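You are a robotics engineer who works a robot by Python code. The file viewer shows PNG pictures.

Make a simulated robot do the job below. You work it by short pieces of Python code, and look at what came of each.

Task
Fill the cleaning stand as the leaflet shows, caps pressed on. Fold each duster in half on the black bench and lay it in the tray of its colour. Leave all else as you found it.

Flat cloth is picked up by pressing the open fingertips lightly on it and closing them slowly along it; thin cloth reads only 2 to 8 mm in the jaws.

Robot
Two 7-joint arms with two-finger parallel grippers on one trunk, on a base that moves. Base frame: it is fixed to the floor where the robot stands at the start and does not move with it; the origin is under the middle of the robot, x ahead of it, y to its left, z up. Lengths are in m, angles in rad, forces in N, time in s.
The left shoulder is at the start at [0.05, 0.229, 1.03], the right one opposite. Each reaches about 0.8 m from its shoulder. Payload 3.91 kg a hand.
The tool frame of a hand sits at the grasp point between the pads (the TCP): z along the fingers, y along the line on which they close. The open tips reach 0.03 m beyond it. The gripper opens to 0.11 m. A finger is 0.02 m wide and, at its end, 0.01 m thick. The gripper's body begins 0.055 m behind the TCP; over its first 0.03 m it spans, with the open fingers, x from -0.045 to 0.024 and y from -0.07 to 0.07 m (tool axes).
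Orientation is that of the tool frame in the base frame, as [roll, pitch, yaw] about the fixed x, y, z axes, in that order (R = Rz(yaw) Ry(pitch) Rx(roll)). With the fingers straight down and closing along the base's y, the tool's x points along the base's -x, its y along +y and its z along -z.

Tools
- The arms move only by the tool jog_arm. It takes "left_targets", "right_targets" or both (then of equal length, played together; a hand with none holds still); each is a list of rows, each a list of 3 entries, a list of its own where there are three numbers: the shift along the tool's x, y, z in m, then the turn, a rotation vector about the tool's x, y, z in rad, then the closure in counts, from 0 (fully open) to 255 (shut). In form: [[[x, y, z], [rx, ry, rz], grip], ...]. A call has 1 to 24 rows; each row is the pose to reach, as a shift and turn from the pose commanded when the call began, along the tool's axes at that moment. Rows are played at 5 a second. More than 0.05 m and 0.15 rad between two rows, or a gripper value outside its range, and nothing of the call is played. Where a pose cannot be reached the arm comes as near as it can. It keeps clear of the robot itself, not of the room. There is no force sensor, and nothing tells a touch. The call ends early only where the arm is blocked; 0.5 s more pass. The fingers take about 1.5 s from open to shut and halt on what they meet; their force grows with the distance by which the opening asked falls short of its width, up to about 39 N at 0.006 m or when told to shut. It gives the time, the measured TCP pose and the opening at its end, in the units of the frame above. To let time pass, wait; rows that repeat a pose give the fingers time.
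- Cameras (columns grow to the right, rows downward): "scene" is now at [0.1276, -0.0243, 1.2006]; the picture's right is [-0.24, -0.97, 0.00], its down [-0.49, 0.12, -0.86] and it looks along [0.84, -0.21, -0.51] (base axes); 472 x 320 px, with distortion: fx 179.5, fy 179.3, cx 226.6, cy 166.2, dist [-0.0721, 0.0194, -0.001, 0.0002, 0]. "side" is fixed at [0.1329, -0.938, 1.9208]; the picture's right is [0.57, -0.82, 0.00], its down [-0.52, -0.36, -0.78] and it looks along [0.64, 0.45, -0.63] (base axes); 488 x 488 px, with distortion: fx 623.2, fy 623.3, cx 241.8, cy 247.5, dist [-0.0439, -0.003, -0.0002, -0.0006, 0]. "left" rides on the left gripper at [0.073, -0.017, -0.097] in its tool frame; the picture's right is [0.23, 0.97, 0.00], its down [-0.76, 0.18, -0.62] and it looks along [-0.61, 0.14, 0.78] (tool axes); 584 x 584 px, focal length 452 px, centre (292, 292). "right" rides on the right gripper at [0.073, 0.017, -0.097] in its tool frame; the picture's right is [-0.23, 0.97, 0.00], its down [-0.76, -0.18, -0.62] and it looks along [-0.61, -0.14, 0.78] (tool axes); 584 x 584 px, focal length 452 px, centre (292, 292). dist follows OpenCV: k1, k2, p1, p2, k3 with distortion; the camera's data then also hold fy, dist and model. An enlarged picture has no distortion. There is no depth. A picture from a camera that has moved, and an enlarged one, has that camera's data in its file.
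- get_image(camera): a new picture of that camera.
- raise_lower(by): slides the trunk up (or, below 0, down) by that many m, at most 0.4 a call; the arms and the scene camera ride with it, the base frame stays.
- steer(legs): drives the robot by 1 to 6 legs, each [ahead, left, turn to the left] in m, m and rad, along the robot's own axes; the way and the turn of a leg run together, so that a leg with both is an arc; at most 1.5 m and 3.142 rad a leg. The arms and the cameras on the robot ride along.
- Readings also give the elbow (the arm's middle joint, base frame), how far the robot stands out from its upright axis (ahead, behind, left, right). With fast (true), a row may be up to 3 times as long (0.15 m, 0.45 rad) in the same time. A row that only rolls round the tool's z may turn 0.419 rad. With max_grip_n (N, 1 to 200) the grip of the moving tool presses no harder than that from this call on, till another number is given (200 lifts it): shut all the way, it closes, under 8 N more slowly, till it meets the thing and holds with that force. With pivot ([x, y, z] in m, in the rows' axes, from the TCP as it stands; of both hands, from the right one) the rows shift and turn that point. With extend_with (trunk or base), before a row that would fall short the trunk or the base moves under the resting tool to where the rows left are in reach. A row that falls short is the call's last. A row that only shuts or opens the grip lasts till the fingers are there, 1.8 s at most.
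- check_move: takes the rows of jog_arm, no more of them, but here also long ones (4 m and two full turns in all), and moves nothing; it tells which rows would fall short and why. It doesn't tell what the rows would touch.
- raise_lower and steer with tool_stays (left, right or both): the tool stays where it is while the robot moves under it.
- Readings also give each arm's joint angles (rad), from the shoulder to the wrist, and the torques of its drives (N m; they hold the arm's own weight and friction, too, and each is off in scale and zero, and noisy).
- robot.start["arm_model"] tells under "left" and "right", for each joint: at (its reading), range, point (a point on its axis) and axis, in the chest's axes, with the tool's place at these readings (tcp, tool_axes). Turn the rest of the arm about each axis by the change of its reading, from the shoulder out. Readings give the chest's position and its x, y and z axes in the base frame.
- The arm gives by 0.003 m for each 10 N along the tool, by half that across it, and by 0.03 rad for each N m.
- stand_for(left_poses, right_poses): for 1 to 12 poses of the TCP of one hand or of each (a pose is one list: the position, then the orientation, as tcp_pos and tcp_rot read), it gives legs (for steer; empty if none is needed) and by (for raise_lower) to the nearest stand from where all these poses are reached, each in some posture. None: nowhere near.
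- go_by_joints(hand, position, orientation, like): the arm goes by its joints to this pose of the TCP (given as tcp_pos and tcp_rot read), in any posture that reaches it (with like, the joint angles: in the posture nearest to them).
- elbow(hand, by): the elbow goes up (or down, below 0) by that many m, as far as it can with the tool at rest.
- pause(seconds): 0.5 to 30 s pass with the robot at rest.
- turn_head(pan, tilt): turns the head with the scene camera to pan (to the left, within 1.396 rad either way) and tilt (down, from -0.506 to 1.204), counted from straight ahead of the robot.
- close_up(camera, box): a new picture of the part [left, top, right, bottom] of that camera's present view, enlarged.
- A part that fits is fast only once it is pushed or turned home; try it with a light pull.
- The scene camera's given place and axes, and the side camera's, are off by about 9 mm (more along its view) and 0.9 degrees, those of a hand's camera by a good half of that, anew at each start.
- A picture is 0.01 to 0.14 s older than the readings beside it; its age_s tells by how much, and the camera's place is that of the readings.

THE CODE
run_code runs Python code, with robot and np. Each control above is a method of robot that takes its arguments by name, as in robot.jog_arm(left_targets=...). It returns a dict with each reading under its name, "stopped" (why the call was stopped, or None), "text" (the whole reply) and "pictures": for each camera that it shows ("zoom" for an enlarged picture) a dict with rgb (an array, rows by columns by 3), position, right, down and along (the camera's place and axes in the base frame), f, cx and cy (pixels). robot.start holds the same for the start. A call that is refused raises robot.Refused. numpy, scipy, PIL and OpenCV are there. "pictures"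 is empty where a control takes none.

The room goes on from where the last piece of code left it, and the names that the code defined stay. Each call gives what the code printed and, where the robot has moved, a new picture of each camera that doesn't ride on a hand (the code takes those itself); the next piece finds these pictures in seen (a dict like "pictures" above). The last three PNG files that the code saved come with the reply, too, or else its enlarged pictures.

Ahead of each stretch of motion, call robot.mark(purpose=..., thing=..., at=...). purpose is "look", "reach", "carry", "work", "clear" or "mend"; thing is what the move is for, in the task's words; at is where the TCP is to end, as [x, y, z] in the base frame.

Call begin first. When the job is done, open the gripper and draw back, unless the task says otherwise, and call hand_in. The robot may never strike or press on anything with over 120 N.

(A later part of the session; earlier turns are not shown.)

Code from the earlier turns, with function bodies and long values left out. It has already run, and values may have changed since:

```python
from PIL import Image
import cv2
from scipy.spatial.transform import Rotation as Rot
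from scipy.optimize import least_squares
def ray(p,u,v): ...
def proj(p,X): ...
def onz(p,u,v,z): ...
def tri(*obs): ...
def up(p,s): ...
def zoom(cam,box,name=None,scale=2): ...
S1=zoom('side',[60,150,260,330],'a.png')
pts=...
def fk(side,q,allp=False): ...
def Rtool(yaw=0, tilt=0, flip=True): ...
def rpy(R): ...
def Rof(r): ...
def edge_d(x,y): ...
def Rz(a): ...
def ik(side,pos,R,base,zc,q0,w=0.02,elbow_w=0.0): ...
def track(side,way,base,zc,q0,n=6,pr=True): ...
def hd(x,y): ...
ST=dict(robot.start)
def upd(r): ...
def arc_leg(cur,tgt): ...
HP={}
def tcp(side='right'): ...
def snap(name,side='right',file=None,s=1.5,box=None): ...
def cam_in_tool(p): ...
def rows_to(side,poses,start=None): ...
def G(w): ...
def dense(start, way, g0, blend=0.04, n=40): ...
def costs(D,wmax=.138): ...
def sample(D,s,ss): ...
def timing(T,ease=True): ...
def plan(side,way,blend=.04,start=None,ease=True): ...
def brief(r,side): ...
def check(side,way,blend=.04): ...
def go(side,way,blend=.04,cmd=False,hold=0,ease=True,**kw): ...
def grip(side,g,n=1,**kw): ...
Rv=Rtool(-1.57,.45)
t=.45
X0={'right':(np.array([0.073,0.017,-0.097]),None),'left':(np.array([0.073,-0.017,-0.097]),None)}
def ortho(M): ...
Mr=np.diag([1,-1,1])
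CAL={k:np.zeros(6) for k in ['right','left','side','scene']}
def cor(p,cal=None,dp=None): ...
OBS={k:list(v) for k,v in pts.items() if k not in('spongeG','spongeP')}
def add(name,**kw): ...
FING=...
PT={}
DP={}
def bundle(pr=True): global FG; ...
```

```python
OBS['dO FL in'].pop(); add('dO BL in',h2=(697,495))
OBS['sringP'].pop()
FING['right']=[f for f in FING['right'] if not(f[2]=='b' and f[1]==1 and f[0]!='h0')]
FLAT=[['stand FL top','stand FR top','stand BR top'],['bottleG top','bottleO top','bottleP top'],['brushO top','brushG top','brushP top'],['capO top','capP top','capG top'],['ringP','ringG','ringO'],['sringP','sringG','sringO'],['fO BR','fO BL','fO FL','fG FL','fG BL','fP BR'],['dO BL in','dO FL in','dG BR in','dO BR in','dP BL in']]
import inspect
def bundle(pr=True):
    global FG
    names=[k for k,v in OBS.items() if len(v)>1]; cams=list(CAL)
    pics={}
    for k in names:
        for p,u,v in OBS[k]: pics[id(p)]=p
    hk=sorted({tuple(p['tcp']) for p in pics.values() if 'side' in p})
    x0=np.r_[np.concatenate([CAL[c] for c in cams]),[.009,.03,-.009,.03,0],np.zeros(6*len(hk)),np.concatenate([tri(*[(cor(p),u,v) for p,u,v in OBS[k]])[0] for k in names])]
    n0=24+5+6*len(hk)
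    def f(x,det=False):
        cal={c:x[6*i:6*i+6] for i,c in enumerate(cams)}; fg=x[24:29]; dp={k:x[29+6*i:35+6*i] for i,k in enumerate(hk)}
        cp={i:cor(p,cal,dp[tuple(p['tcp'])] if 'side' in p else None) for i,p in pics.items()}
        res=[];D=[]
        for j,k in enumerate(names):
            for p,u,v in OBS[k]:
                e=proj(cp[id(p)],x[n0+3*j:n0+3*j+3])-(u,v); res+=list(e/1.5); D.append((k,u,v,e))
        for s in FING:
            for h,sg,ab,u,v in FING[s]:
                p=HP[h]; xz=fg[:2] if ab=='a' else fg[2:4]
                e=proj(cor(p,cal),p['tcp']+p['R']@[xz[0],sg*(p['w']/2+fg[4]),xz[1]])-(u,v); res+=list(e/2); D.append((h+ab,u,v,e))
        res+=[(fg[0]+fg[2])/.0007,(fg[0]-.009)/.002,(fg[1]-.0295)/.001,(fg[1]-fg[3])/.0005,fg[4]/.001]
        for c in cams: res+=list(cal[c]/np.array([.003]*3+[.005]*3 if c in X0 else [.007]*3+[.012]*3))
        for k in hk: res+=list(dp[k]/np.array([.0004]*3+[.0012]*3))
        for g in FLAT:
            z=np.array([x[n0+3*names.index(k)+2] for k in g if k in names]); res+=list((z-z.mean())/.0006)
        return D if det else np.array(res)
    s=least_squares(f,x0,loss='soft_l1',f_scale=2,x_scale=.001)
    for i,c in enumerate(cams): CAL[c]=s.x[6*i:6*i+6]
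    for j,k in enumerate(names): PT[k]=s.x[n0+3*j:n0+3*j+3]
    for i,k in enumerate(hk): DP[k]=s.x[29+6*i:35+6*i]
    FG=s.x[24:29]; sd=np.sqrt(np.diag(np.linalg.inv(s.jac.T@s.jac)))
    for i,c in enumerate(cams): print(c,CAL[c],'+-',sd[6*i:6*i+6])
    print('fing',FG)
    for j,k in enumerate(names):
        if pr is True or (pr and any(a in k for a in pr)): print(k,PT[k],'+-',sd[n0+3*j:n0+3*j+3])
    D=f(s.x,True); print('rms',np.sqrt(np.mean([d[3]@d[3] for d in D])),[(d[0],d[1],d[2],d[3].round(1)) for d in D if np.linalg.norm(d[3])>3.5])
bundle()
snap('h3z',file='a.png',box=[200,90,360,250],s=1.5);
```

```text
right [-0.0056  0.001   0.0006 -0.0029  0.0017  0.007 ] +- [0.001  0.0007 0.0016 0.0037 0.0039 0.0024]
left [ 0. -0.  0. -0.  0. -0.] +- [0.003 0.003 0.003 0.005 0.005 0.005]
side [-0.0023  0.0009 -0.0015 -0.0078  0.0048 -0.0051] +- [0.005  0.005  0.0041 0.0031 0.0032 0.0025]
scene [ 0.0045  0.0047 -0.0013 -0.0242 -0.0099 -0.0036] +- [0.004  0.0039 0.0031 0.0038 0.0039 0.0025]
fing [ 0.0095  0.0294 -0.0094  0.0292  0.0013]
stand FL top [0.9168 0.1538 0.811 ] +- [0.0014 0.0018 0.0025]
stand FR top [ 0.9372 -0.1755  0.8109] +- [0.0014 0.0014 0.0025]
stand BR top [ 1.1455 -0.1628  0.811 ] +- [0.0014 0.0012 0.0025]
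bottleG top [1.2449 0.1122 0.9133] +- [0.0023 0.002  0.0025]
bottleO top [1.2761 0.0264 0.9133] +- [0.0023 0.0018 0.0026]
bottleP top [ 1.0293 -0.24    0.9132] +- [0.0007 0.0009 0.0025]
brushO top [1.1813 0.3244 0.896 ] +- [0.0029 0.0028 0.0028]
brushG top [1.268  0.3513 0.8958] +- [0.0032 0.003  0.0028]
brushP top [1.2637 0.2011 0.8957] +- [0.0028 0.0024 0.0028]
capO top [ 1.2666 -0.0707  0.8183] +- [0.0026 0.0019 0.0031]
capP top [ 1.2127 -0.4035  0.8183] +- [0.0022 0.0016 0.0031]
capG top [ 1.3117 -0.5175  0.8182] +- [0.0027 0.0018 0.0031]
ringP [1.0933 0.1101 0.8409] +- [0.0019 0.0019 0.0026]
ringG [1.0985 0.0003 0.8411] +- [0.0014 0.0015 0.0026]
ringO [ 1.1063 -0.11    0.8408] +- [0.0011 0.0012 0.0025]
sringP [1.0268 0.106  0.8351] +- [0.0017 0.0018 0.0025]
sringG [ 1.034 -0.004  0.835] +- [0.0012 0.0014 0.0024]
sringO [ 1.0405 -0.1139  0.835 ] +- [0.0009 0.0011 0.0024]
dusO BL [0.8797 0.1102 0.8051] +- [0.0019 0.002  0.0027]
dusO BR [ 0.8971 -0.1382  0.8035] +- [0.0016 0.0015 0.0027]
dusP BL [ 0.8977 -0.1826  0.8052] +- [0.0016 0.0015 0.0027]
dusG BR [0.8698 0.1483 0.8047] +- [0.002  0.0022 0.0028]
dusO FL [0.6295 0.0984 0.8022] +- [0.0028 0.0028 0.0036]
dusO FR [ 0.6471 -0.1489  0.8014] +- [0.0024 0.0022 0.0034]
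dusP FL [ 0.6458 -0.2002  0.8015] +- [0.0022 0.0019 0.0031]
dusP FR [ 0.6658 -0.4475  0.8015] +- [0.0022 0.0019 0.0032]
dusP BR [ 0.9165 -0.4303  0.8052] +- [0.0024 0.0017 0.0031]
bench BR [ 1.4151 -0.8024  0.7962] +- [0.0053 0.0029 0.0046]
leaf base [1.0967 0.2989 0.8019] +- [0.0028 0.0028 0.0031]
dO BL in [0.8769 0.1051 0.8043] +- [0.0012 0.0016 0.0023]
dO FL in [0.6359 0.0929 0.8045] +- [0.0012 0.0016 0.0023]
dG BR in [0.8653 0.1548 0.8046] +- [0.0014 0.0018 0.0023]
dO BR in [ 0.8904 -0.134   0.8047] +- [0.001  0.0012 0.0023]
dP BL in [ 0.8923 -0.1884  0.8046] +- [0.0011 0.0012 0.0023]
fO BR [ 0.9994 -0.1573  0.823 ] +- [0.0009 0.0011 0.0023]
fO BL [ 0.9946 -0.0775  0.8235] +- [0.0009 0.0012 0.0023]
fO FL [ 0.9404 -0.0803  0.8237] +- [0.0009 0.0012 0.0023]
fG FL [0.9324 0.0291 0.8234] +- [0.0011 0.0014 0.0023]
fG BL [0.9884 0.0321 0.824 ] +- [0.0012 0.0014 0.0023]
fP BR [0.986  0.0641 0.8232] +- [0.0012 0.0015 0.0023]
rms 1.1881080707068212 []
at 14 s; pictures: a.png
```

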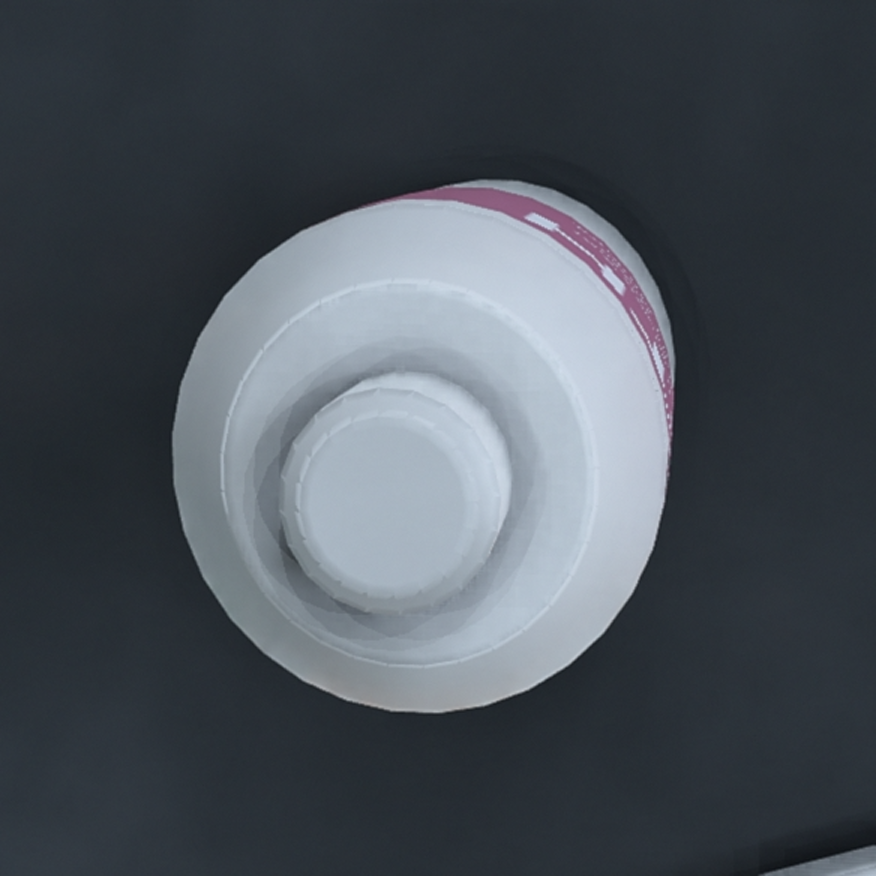

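```python
def circ(p,uvs,z):
    q=cor(p); P=np.array([onz(q,u,v,z)[:2] for u,v in uvs])
    s=least_squares(lambda x:np.linalg.norm(P-x[:2],axis=1)-x[2],np.r_[P.mean(0),.02]); return s.x,np.abs(s.fun).max().round(4)
z=HP['h3z']
print('neck top',circ(z,[(282,500),(385,390),(496,500),(385,612)],0.910))
print('flat top',circ(z,[(300,505),(385,415),(470,505),(385,597)],0.913))
print('shoulder',circ(z,[(222,460),(410,283),(596,470),(410,665)],0.897))
print('body',circ(z,[(172,455),(420,713),(667,470),(420,199),(245,635),(600,635)],0.888))
print('bottom',circ(z,[(490,180),(674,370),(600,222)],0.803))
h=HP['h2']
print('ringO out',circ(h,[(112,215),(170,165),(238,230),(185,282)],0.841),'in',circ(h,[(120,215),(170,173),(230,230),(184,274)],0.841))
print('sringO out',circ(h,[(264,175),(314,128),(370,185),(320,232)],0.835),'in',circ(h,[(272,175),(314,136),(362,185),(320,223)],0.835))
def draw(p,circles=(),points=(),file='a.png',crop=None,s=1):
    q=cor(p); im=q['rgb']
    if crop: 
        im=im[crop[1]:crop[3],crop[0]:crop[2]]; q['cx']-=crop[0]; q['cy']-=crop[1]; q['rgb']=np.ascontiguousarray(im)
    q=up(q,s); im=q['rgb'].copy(); a=np.linspace(0,2*np.pi,60)
    for c,r in circles:
        uv=proj(q,np.c_[c[0]+r*np.cos(a),c[1]+r*np.sin(a),c[2]+0*a])
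        for u,v in uv: cv2.circle(im,(int(round(u*16)),int(round(v*16))),16,(255,0,0),-1,cv2.LINE_AA,4)
    for X in points:
        u,v=proj(q,X); cv2.drawMarker(im,(int(round(u)),int(round(v))),(255,255,0),0,12,1)
    Image.fromarray(im).save(file); return q
draw(h,[(PT[k],r) for k in['ringO','ringG','ringP'] for r in (.0245,.028)]+[(PT[k],r) for k in['sringO','sringG','sringP'] for r in (.0205,.024)],crop=[80,90,520,620],s=2);
```

```text
neck top (array([ 1.0295, -0.2395,  0.0089]), np.float64(0.0001))
flat top (array([ 1.0295, -0.2396,  0.0071]), np.float64(0.0002))
shoulder (array([ 1.0293, -0.2397,  0.0164]), np.float64(0.0001))
body (array([ 1.0293, -0.2398,  0.0227]), np.float64(0.0001))
bottom (array([ 1.0302, -0.2393,  0.0234]), np.float64(0.0))
ringO out (array([ 1.1069, -0.1076,  0.0267]), np.float64(0.0014)) in (array([ 1.1069, -0.1078,  0.0231]), np.float64(0.0013))
sringO out (array([ 1.0407, -0.1116,  0.0223]), np.float64(0.0009)) in (array([ 1.0406, -0.112 ,  0.0188]), np.float64(0.0009))
at 14 s; pictures: a.png
```

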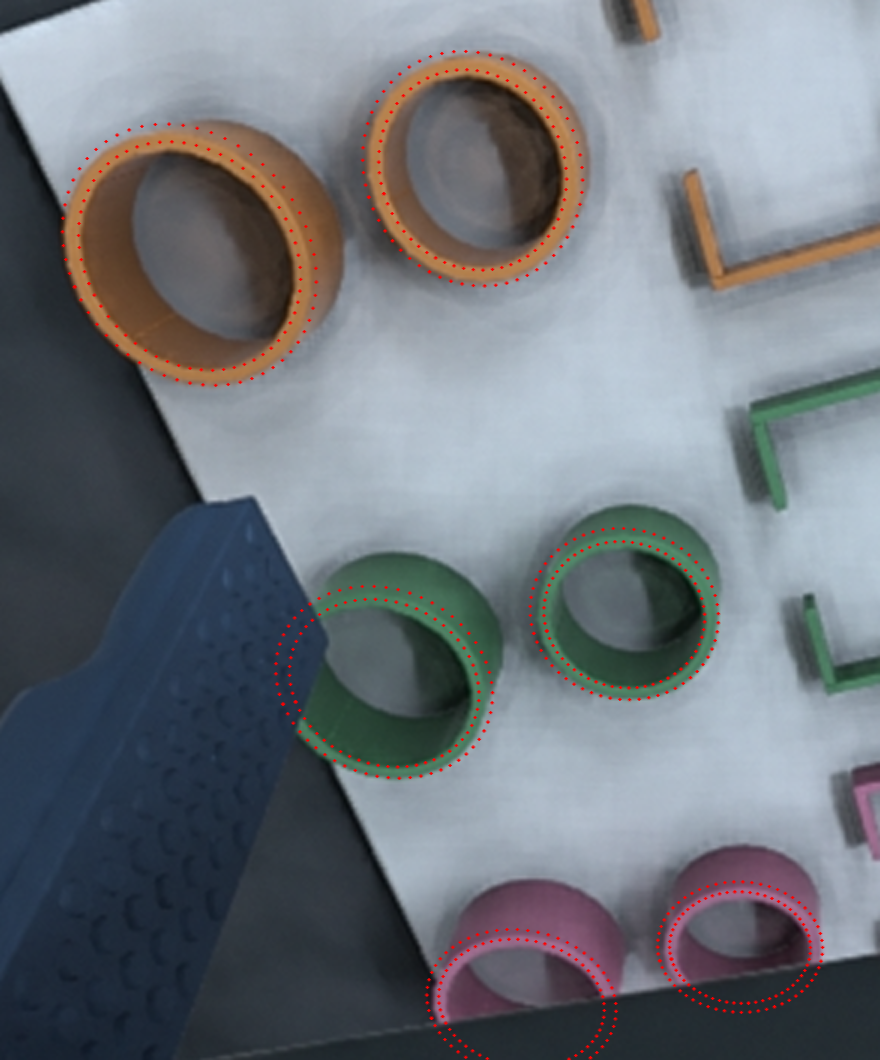

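```python
Rv=Rtool(-1.57,.3)
go('right',[([1.0294,-0.230,0.935],Rv,G(.07)),([1.0294,-0.2397,0.874],Rv,G(.066),.03)])
snap('h4',file='a.png');
snap('h4z',file='b.png',box=[130,130,430,430]);
```

```text
right t 14.9 pos [1.03, -0.2392, 0.8742] w 0.067 q [1.208, 2.442, -1.726, 1.988, 1.552, -1.382, -0.393] elbow [0.9011, -0.4166, 1.1867] chest z 1.111 stopped None
  !! ["right joints allow a turn about the tool's z of: [3.316, -2.618]"]
  err [0.0006 0.0005 0.0002] [-0.003  -0.0006  0.0002]
at 15 s; pictures: scene, side, a.png, b.png
```

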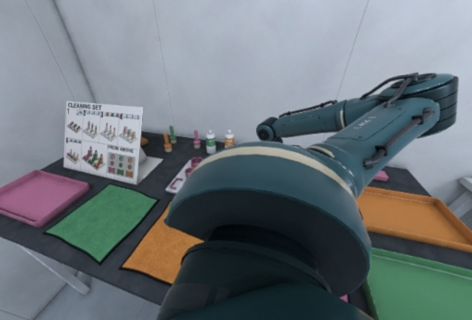

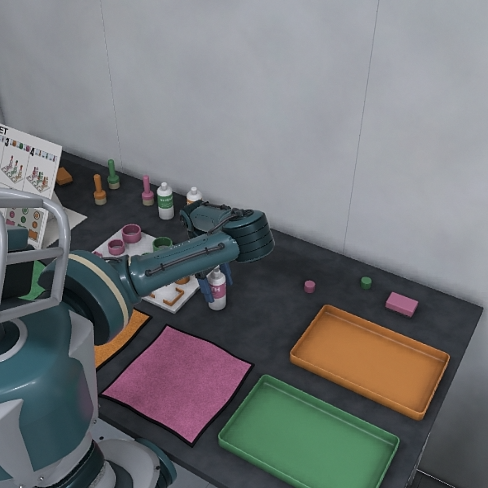

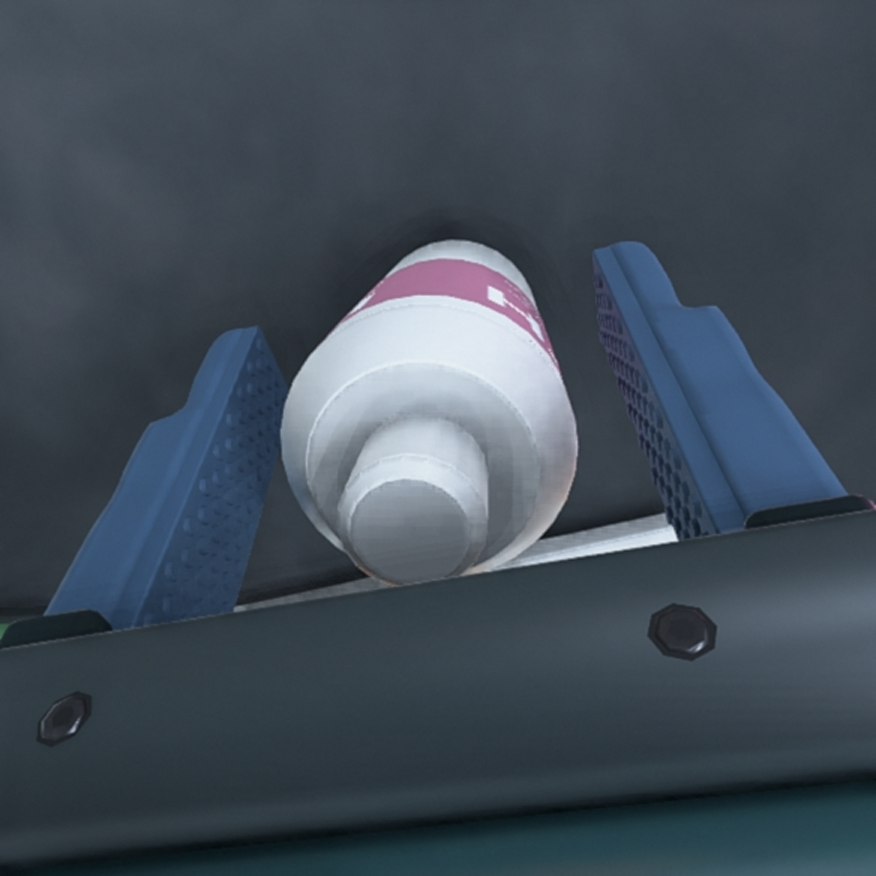

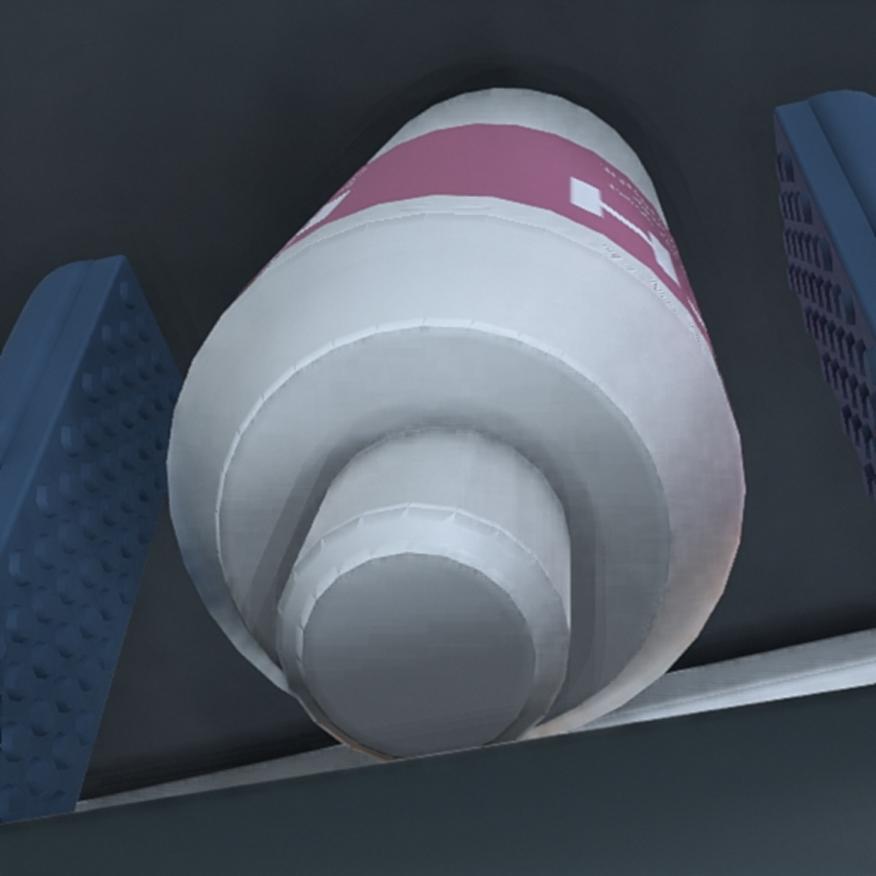

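```python
from scipy.ndimage import map_coordinates,gaussian_filter
def edges(q,c,r,win=6,n=90,arc=None,sig=1.0,sign=0):
    im=gaussian_filter(q['rgb'].astype(float),(sig,sig,0)); H,W=im.shape[:2]
    a=np.linspace(0,2*np.pi,n,endpoint=False) if arc is None else np.linspace(arc[0],arc[1],n)
    f=lambda rr,aa:proj(q,np.c_[c[0]+rr*np.cos(aa),c[1]+rr*np.sin(aa),c[2]+0*aa])
    uv=f(r,a); tg=f(r,a+.01)-f(r,a-.01); nr=np.c_[tg[:,1],-tg[:,0]]; nr/=np.linalg.norm(nr,axis=1)[:,None]
    nr*=np.sign(((f(r*1.05,a)-uv)*nr).sum(1))[:,None]
    t=np.arange(-win,win+.01,.25); out=[]
    for x,d in zip(uv,nr):
        P=x+t[:,None]*d
        if P.min()<1 or P[:,0].max()>W-2 or P[:,1].max()>H-2: continue
        pr=np.stack([map_coordinates(im[...,k],[P[:,1],P[:,0]],order=1) for k in range(3)],1)
        g=np.gradient(pr,axis=0); m=np.linalg.norm(g,axis=1) if sign==0 else np.maximum(sign*g.sum(1),0)
        i=m.argmax()
        if 1<i<len(t)-2 and m[i]>.3: out.append(P[i])
    return np.array(out)
def fitc(views,x0,fixz=False,fixr=False):
    # views: (picture, pixel list); x0=(x,y,z,r)
    Q=[(cor(p),np.array([ray(cor(p),u,v)[1] for u,v in uv])) for p,uv in views]; x0=np.array(x0,float)
    fr=[0,1]+([] if fixz else [2])+([] if fixr else [3])
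    def f(y):
        x=x0.copy(); x[fr]=y; res=[]
        for q,D in Q:
            o=q['position']; P=o+D*((x[2]-o[2])/D[:,2])[:,None]; res+=list((np.linalg.norm(P[:,:2]-x[:2],axis=1)-x[3])*1000)
        return np.array(res)
    s=least_squares(f,x0[fr],loss='cauchy',f_scale=.15,x_scale=.001); x=x0.copy(); x[fr]=s.x
    return x,np.median(np.abs(s.fun)).round(3),int((np.abs(s.fun)<.3).sum())
a,b=HP['h3z'],HP['h4z']
print('flat',fitc([(a,[(300,505),(385,415),(470,505),(385,597)]),(b,[(301,640),(412,553),(535,655),(420,757),(335,580),(495,585)])],(1.029,-.24,.913,.007)))
print('neck',fitc([(a,[(282,500),(385,390),(496,500),(385,612)]),(b,[(277,620),(412,505),(569,640),(322,540),(520,548)])],(1.029,-.24,.91,.009)))
print('shoulder',fitc([(a,[(222,460),(410,283),(596,470),(410,665)]),(b,[(218,520),(425,324),(670,530),(270,393),(600,390)])],(1.029,-.24,.897,.016)))
print('body',fitc([(a,[(172,455),(420,713),(667,470),(420,199),(245,635),(600,635)]),(b,[(167,470),(430,211),(745,500),(295,245),(610,245),(690,650)])],(1.029,-.24,.888,.0225)))
print('bottom',fitc([(a,[(490,180),(674,370),(600,222)]),(b,[(505,88),(440,104),(580,104),(630,145)])],(1.029,-.24,.803,.0225),fixr=True))
r=grip('right',255,max_grip_n=30)
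snap('h5z',file='b.png',box=[130,130,430,430]);
```

```text
flat (array([ 1.0288, -0.2399,  0.9178,  0.0068]), np.float64(0.048), 9)
neck (array([ 1.0286, -0.2402,  0.9165,  0.0087]), np.float64(0.07), 9)
shoulder (array([ 1.0286, -0.2402,  0.9026,  0.0158]), np.float64(0.08), 8)
body (array([ 1.0285, -0.2404,  0.8946,  0.022 ]), np.float64(0.075), 10)
bottom (array([ 1.029 , -0.24  ,  0.8091,  0.0225]), np.float64(0.16), 5)
right t 16.4 pos [1.0301, -0.2394, 0.8741] w 0.0431 q [1.208, 2.442, -1.728, 1.988, 1.552, -1.382, -0.393] elbow [0.9011, -0.4166, 1.1867] chest z 1.111 stopped None
  !! ["right joints allow a turn about the tool's z of: [3.316, -2.618]"]
at 16 s; pictures: scene, side, b.png
```

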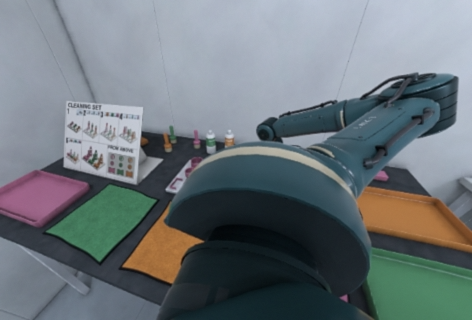

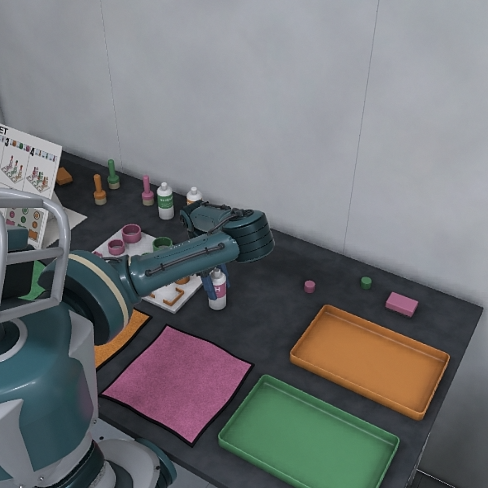

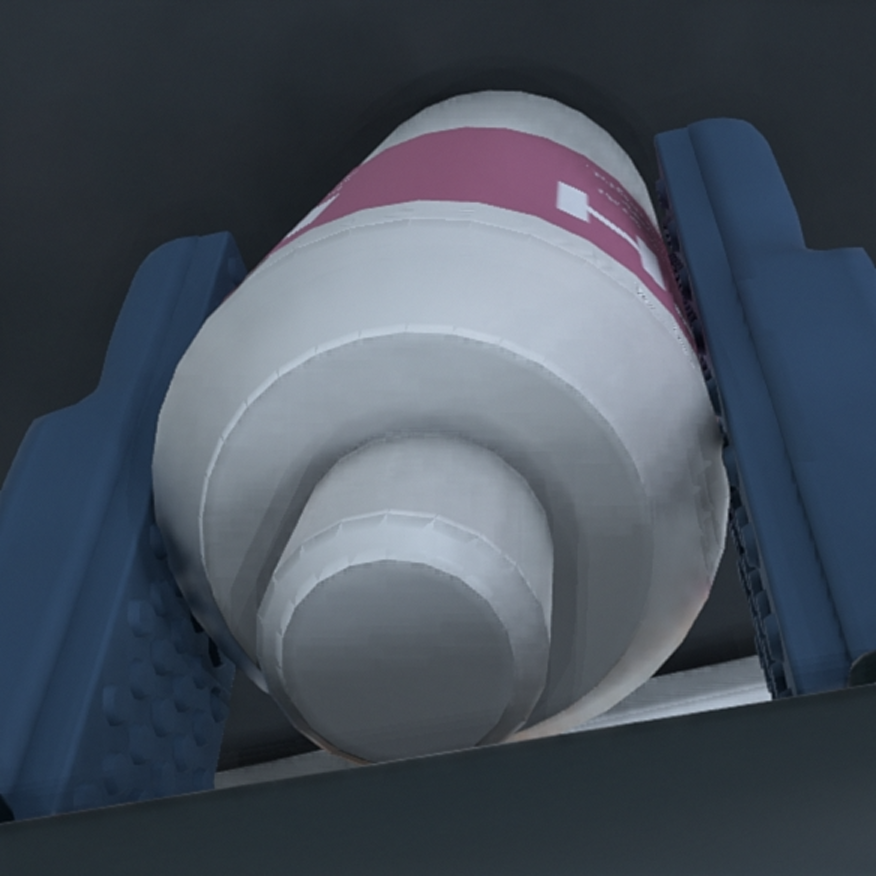

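```python
def virt(pos,R,side='right'):
    p=dict(HP['h3']); p['tcp']=np.array(pos); p['R']=R; p['side']=side; return cor(p)
for pos,yaw in [([1.05,0.07,.955],-.3),([1.04,0.08,.95],0),([1.045,0.09,.95],0.2)]:
    q=virt(pos,Rtool(yaw,.3)); print(pos,yaw,[proj(q,PT[k]).round(0) for k in['ringP','ringG','sringP']])
GT={}
GT['botP']=tcp()
w=[([1.03,-0.2394,0.965],Rv),([1.04,-0.05,0.965],Rtool(-.7,.3)),([1.045,0.085,.95],Rtool(0,.3))]
t=check('right',w+[([1.093,0.11,.93],Rtool(0,.3)),([1.093,0.11,.885],Rtool(0,.3))])
if 'every' in t:
    robot.mark(purpose='carry',thing='pink bottle',at=[1.093,0.11,0.886])
    go('right',w)
    snap('h6',file='a.png')
```

```text
[1.05, 0.07, 0.955] -0.3 [array([285., 243.]), array([586.,  30.]), array([403., 401.])]
[1.04, 0.08, 0.95] 0 [array([322., 150.]), array([692.,  34.]), array([392., 352.])]
[1.045, 0.09, 0.95] 0.2 [array([387., 141.]), array([767., 110.]), array([412., 352.])]
16 every row is in reach
right t 19.7 pos [1.0434, 0.0846, 0.95] w 0.0431 q [0.963, 1.709, -0.969, 1.656, 1.346, -1.573, -1.532] elbow [0.9819, -0.2158, 1.1313] chest z 1.1078 stopped None
  !! ["right joints allow a turn about the tool's z of: [4.538, -1.396]"]
  err [-0.0016 -0.0004  0.    ] [ 0.0044 -0.003   0.0044]
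at 20 s; pictures: scene, side, a.png
```

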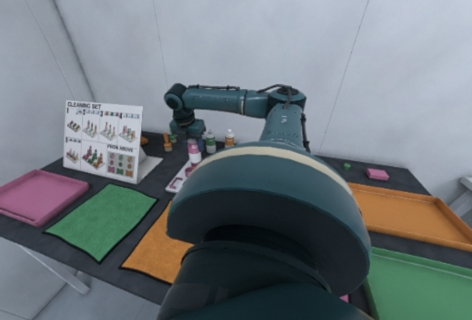

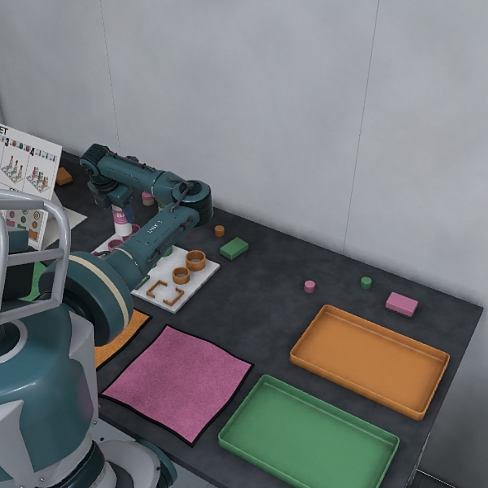

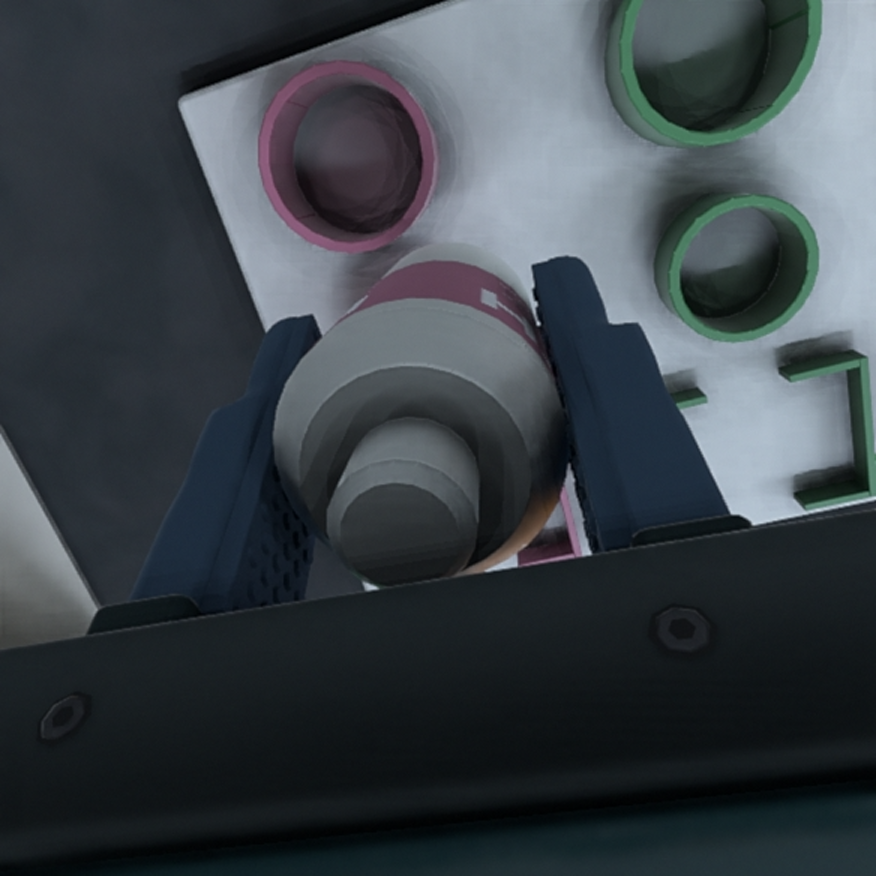

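```python
def rim(p,uv0,z,ri,ro,wins=(5,3,2.5)):
    q=cor(p); c=onz(q,*uv0,z); rr=[ri,ro]
    for w in wins:
        E=[edges(q,c,r,w,n=120,sig=.8) for r in rr]
        PP=[np.array([onz(q,u,v,z)[:2] for u,v in e]) for e in E]
        def f(x): return np.concatenate([np.linalg.norm(P-x[:2],axis=1)-x[2+i] for i,P in enumerate(PP)]+[[ (x[3]-x[2]-(ro-ri))*3]])*1000
        s=least_squares(f,np.r_[c[:2],rr],loss='cauchy',f_scale=.15,x_scale=.001); c=np.r_[s.x[:2],z]; rr=s.x[2:]
    return c,rr,proj(q,c),int((np.abs(s.fun)<.3).sum())
def setobs(name,p,uv):
    OBS[name]=[o for o in OBS.get(name,[]) if o[0] is not p]+[(p,float(uv[0]),float(uv[1]))]
for name,h,uv,big in [('ringP','h6',(349,157),1),('ringG','h6',(721,40),1),('sringG','h6',(743,267),0),('ringO','h2',(175,222),1),('sringO','h2',(317,179),0),('ringG','h2',(274,435),1),('sringG','h2',(391,398),0),('ringO','h3',(332,553),1),('sringO','h3',(465,520),0)]:
    c,rr,uvc,n=rim(HP[h],uv,*((.844,.0235,.027) if big else (.838,.0195,.023)))
    print(name,h,c,rr,uvc,n); setobs(name,HP[h],uvc)
setobs('bottleP top',HP['h3z'],proj(cor(HP['h3z']),[1.0288,-0.2399,0.9178])); OBS['bottleP top']=[o for o in OBS['bottleP top'] if o[0] is not HP['h3']]
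setobs('bottleP top',HP['h4z'],proj(cor(HP['h4z']),[1.0288,-0.2399,0.9178]))
add('fG BL',h6=(866,356))
FING['right']+=[('h4',1,'a',593,250),('h4',-1,'a',259,326)]
bundle(['ring','bottle','stand',' in','cap'])
```

```text
ringP h6 [1.0925 0.1089 0.844 ] [0.0233 0.0267] [344.6968 160.642 ] 195
ringG h6 [ 1.0994 -0.0005  0.844 ] [0.0233 0.0265] [719.1238  38.7844] 123
sringG h6 [ 1.0339 -0.0047  0.838 ] [0.0195 0.0226] [742.9222 271.2763] 207
ringO h2 [ 1.1056 -0.1096  0.844 ] [0.0233 0.0269] [173.641  221.6699] 223
sringO h2 [ 1.0398 -0.1139  0.838 ] [0.0194 0.0228] [316.1462 176.7843] 208
ringG h2 [ 1.0986 -0.0002  0.844 ] [0.0234 0.0269] [269.7871 434.3522] 161
sringG h2 [ 1.0327 -0.0043  0.838 ] [0.0194 0.0228] [393.4418 399.5117] 193
ringO h3 [ 1.1055 -0.1116  0.844 ] [0.0232 0.0268] [331.7364 557.4502] 176
sringO h3 [ 1.0398 -0.1156  0.838 ] [0.0193 0.0228] [466.2267 521.3902] 226
right [-0.0056  0.0017  0.0007  0.0006  0.0016  0.0099] +- [0.0008 0.0004 0.0014 0.0021 0.0027 0.0017]
left [ 0. -0.  0. -0. -0.  0.] +- [0.003 0.003 0.003 0.005 0.005 0.005]
side [-0.0049  0.0017  0.0015 -0.0062  0.0063 -0.0074] +- [0.0047 0.0047 0.004  0.003  0.003  0.0023]
scene [ 0.0051  0.0043  0.0013 -0.022  -0.0105 -0.0044] +- [0.0039 0.0038 0.0028 0.0036 0.0038 0.0024]
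fing [ 0.0096  0.0294 -0.0093  0.0292  0.0013]
stand FL top [0.9174 0.1525 0.8129] +- [0.0011 0.0012 0.002 ]
stand FR top [ 0.9377 -0.1757  0.8128] +- [0.0012 0.0011 0.002 ]
stand BR top [ 1.1455 -0.1627  0.813 ] +- [0.0011 0.0008 0.002 ]
bottleG top [1.2442 0.1113 0.9155] +- [0.0019 0.0015 0.0019]
bottleO top [1.2754 0.026  0.9155] +- [0.0019 0.0014 0.0019]
bottleP top [ 1.0293 -0.2392  0.9155] +- [0.0004 0.0006 0.0018]
capO top [ 1.2662 -0.0711  0.8209] +- [0.0023 0.0015 0.0024]
capP top [ 1.2128 -0.4028  0.8209] +- [0.0021 0.0014 0.0024]
capG top [ 1.312  -0.5163  0.8208] +- [0.0026 0.0016 0.0025]
ringP [1.0926 0.1095 0.843 ] +- [0.0007 0.0007 0.0019]
ringG [ 1.0993 -0.0003  0.8429] +- [0.0006 0.0006 0.0018]
ringO [ 1.1067 -0.1103  0.843 ] +- [0.0008 0.0007 0.0019]
sringP [1.0266 0.1048 0.8372] +- [0.0014 0.0012 0.0019]
sringG [ 1.0336 -0.0044  0.8371] +- [0.0006 0.0006 0.0018]
sringO [ 1.0406 -0.1146  0.8373] +- [0.0006 0.0007 0.0018]
dO BL in [0.878  0.1044 0.8053] +- [0.0008 0.001  0.002 ]
dO FL in [0.6374 0.0926 0.8055] +- [0.0009 0.0011 0.002 ]
dG BR in [0.8664 0.154  0.8056] +- [0.001  0.0013 0.002 ]
dO BR in [ 0.8915 -0.1337  0.8057] +- [0.0007 0.0008 0.0019]
dP BL in [ 0.8933 -0.1884  0.8057] +- [0.0007 0.0008 0.0019]
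rms 21.76479040629487 [('fO BR', 535, 408, array([0.3, 3.5])), ('fG FL', 121, 130, array([-1.9,  2.9])), ('fG BL', 494, 437, array([-4.3, -3. ])), ('fG BL', 327, 607, array([3.4, 0.7])), ('fG BL', 866, 356, array([-226.3,   51.2]))]
at 20 s; pictures: none, as the robot has not moved
```

```python
OBS['fG BL'].pop()
bundle(['ring','bottle','stand',' in'])
for k,v in DP.items(): print(k,v)
p=snap('h6z',file='b.png',box=[130,130,430,430]);
```

```text
right [-0.0057  0.0012  0.0012 -0.0013 -0.0002  0.0077] +- [0.0008 0.0004 0.0014 0.0021 0.0027 0.0017]
left [ 0.  0. -0.  0. -0. -0.] +- [0.003 0.003 0.003 0.005 0.005 0.005]
side [-0.0042  0.     -0.0006 -0.0073  0.0057 -0.0072] +- [0.0047 0.0047 0.0039 0.0029 0.0029 0.0023]
scene [ 0.005   0.0045  0.0004 -0.0223 -0.0106 -0.0042] +- [0.0039 0.0038 0.0028 0.0036 0.0038 0.0024]
fing [ 0.0095  0.0294 -0.0093  0.0291  0.0011]
stand FL top [0.9165 0.1531 0.8128] +- [0.0011 0.0012 0.002 ]
stand FR top [ 0.9372 -0.1755  0.8127] +- [0.0012 0.0011 0.002 ]
stand BR top [ 1.1451 -0.1621  0.8127] +- [0.0011 0.0008 0.002 ]
bottleG top [1.2439 0.1119 0.9152] +- [0.0019 0.0015 0.0019]
bottleO top [1.2752 0.0264 0.9153] +- [0.0019 0.0014 0.0019]
bottleP top [ 1.0293 -0.239   0.9151] +- [0.0004 0.0006 0.0018]
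ringP [1.0922 0.1093 0.8429] +- [0.0007 0.0006 0.0018]
ringG [ 1.099  -0.0003  0.843 ] +- [0.0006 0.0006 0.0018]
ringO [ 1.1062 -0.1099  0.8429] +- [0.0007 0.0007 0.0019]
sringP [1.0259 0.1052 0.8372] +- [0.0014 0.0012 0.0019]
sringG [ 1.0333 -0.0044  0.8372] +- [0.0006 0.0006 0.0018]
sringO [ 1.0402 -0.1142  0.8372] +- [0.0006 0.0007 0.0018]
dO BL in [0.8773 0.1054 0.8049] +- [0.0007 0.001  0.0019]
dO FL in [0.6368 0.0932 0.8052] +- [0.0009 0.0011 0.002 ]
dG BR in [0.8656 0.155  0.8052] +- [0.001  0.0013 0.002 ]
dO BR in [ 0.8911 -0.1333  0.8053] +- [0.0007 0.0008 0.0019]
dP BL in [ 0.893  -0.188   0.8053] +- [0.0007 0.0008 0.0019]
rms 1.1275062479689106 [('fO BR', 535, 408, array([0.3, 3.7]))]
(np.float64(0.7185), np.float64(0.0373), np.float64(1.0486)) [ 0.0001  0.      0.0001  0.0001 -0.0004  0.    ]
(np.float64(0.7933), np.float64(0.0421), np.float64(1.0487)) [0.     0.0002 0.     0.0002 0.0001 0.0002]
(np.float64(0.9852), np.float64(-0.0891), np.float64(1.0407)) [-0.0001 -0.0006 -0.     -0.0012  0.0003 -0.0001]
(np.float64(1.0174), np.float64(-0.2255), np.float64(1.0056)) [ 0.      0.0004  0.0001  0.0006 -0.0002  0.    ]
(np.float64(1.03), np.float64(-0.2392), np.float64(0.8742)) [ 0.0001 -0.0002 -0.0001  0.0001  0.      0.    ]
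(np.float64(1.0434), np.float64(0.0846), np.float64(0.95)) [-0.0001  0.0001 -0.      0.0001  0.0001 -0.0001]
at 20 s; pictures: b.png
```

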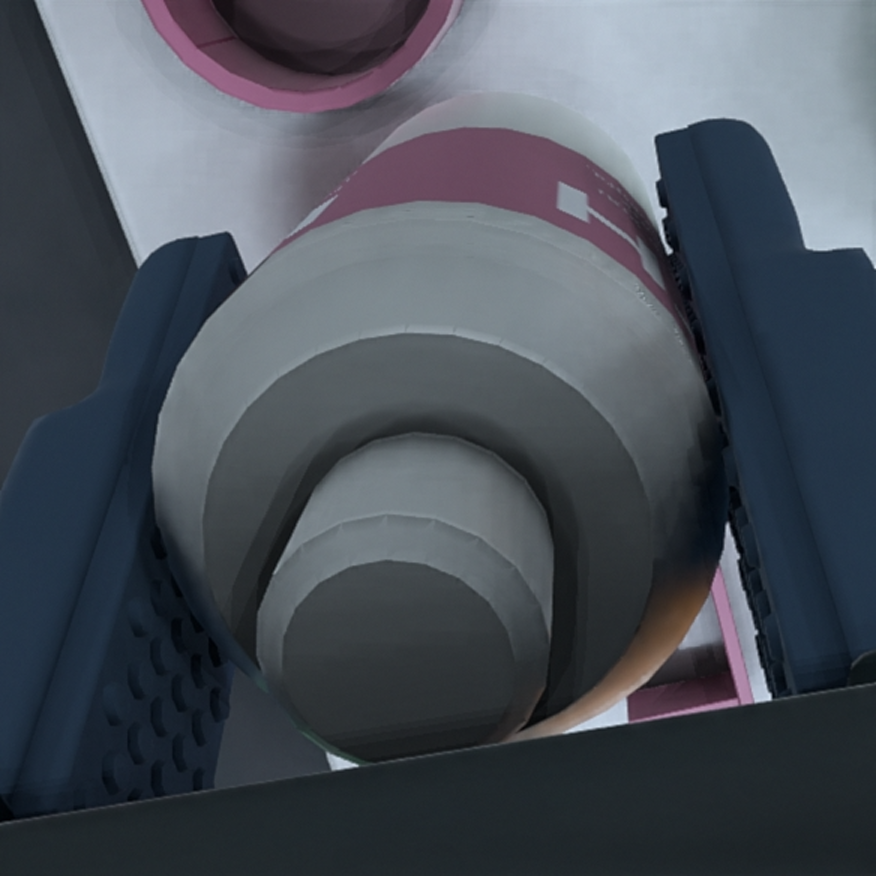

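```python
b=HP['h5z']
x,_,_=fitc([(b,[(282,650),(390,560),(513,665),(400,762),(312,590),(475,592)])],(1.03,-.24,.9152,.0069),fixz=True); print('top',x,b['tcp'])
x2,_,_=fitc([(b,[(495,91),(435,105),(570,107),(620,148)])],(1.03,-.24,.803,.022),fixz=True,fixr=True); print('bottom',x2)
ZB=0.802
def held(name,X):  # point X (base frame, at the grip) in the tool frame
    p,R=GT[name]; return R.T@(np.array(X)-p)
def place(name,loc,X,yaw_delta):
    R=Rz(yaw_delta)@GT[name][1]; return np.array(X)-R@loc,R
foot=held('botP',[1.0301,-0.2392,ZB]); print(foot)
p1,R1=place('botP',foot,[1.0922,0.1093,0.850],1.57)
go('right',[(p1+[-.012,-.006,.014],R1),(p1,R1,None,.025)])
p,R=tcp(); print('foot',p+R@foot, 'axis',R@GT['botP'][1].T@[0,0,1])
snap('h7z',file='a.png',box=[130,60,430,360]);
zoom('scene',[160,115,230,185],'b.png');
```

```text
top [ 1.0306 -0.2388  0.9152  0.007 ] [ 1.0301 -0.2394  0.8741]
bottom [ 1.03   -0.2397  0.803   0.022 ]
[-0.0217  0.      0.0688]
right t 20.6 pos [1.0924, 0.1083, 0.9216] w 0.0431 q [0.934, 1.593, -0.969, 1.398, 1.286, -1.508, -1.676] elbow [0.9804, -0.188, 1.1115] chest z 1.1078 stopped None
  !! ["right joints allow a turn about the tool's z of: [4.538, -1.222]"]
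  err [ 0.     -0.001  -0.0005] [-0.004  -0.004  -0.0013]
foot [1.0925 0.108  0.8495] axis [-0.004  0.004  1.   ]
at 21 s; pictures: scene, side, a.png, b.png
```

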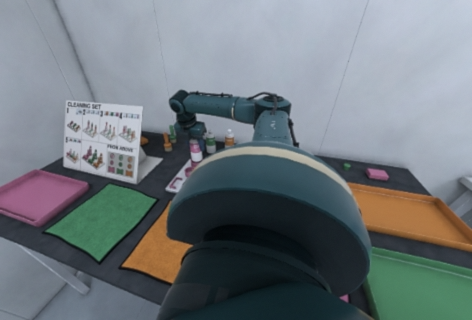

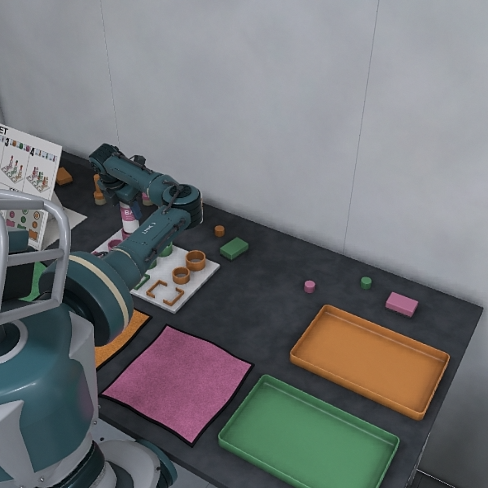

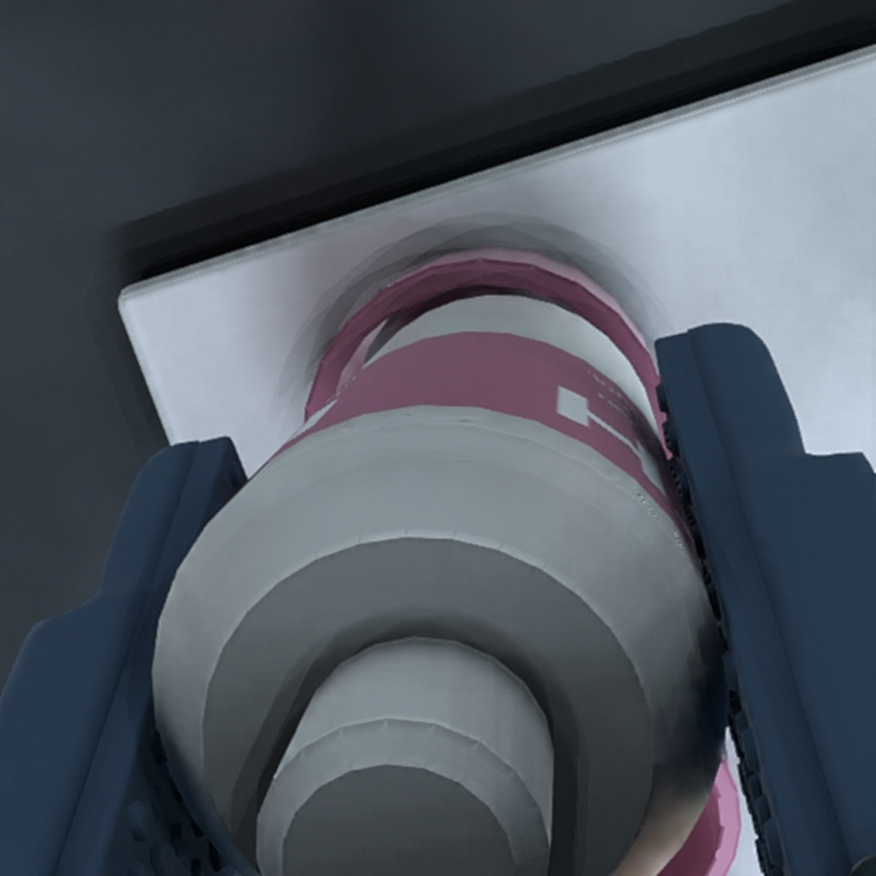

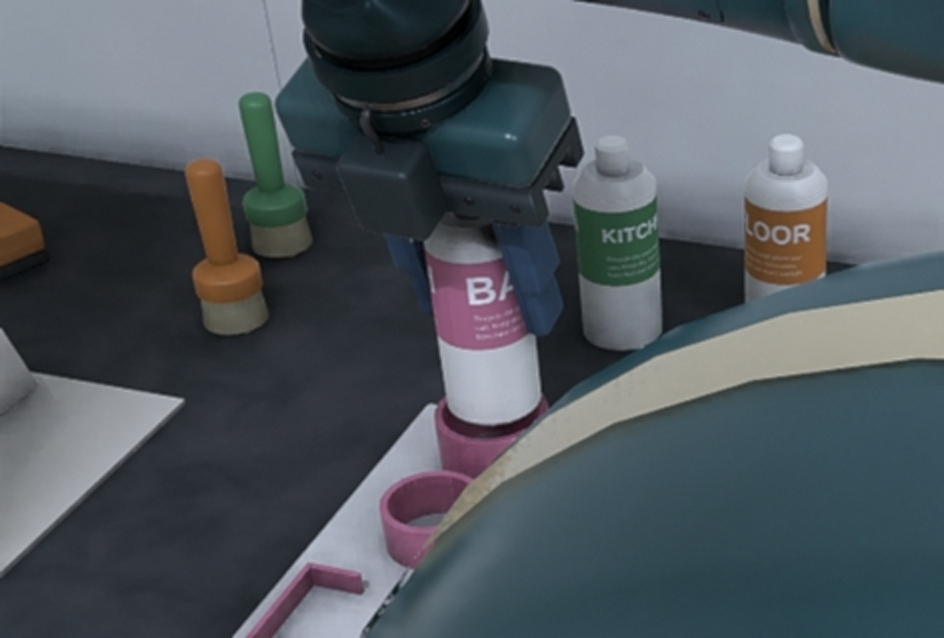

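```python
p2,R2=place('botP',foot,[1.0922,0.1094,0.8135],1.57)
go('right',[(p2+[0,0,.033],R2,None,.004),(p2,R2,None,.009)],blend=0.001)
snap('h8z',file='a.png',box=[130,60,430,360]);
zoom('scene',[160,115,230,185],'b.png');
```

```text
right t 22.0 pos [1.093, 0.1107, 0.887] w 0.0431 q [0.881, 1.576, -1.011, 1.375, 1.302, -1.408, -1.655] elbow [0.9791, -0.1819, 1.1056] chest z 1.1079 stopped None
  !! ["right joints allow a turn about the tool's z of: [4.538, -1.222]"]
  err [0.0006 0.0013 0.0014] [ 0.0038  0.006  -0.0058]
at 22 s; pictures: scene, side, a.png, b.png
```

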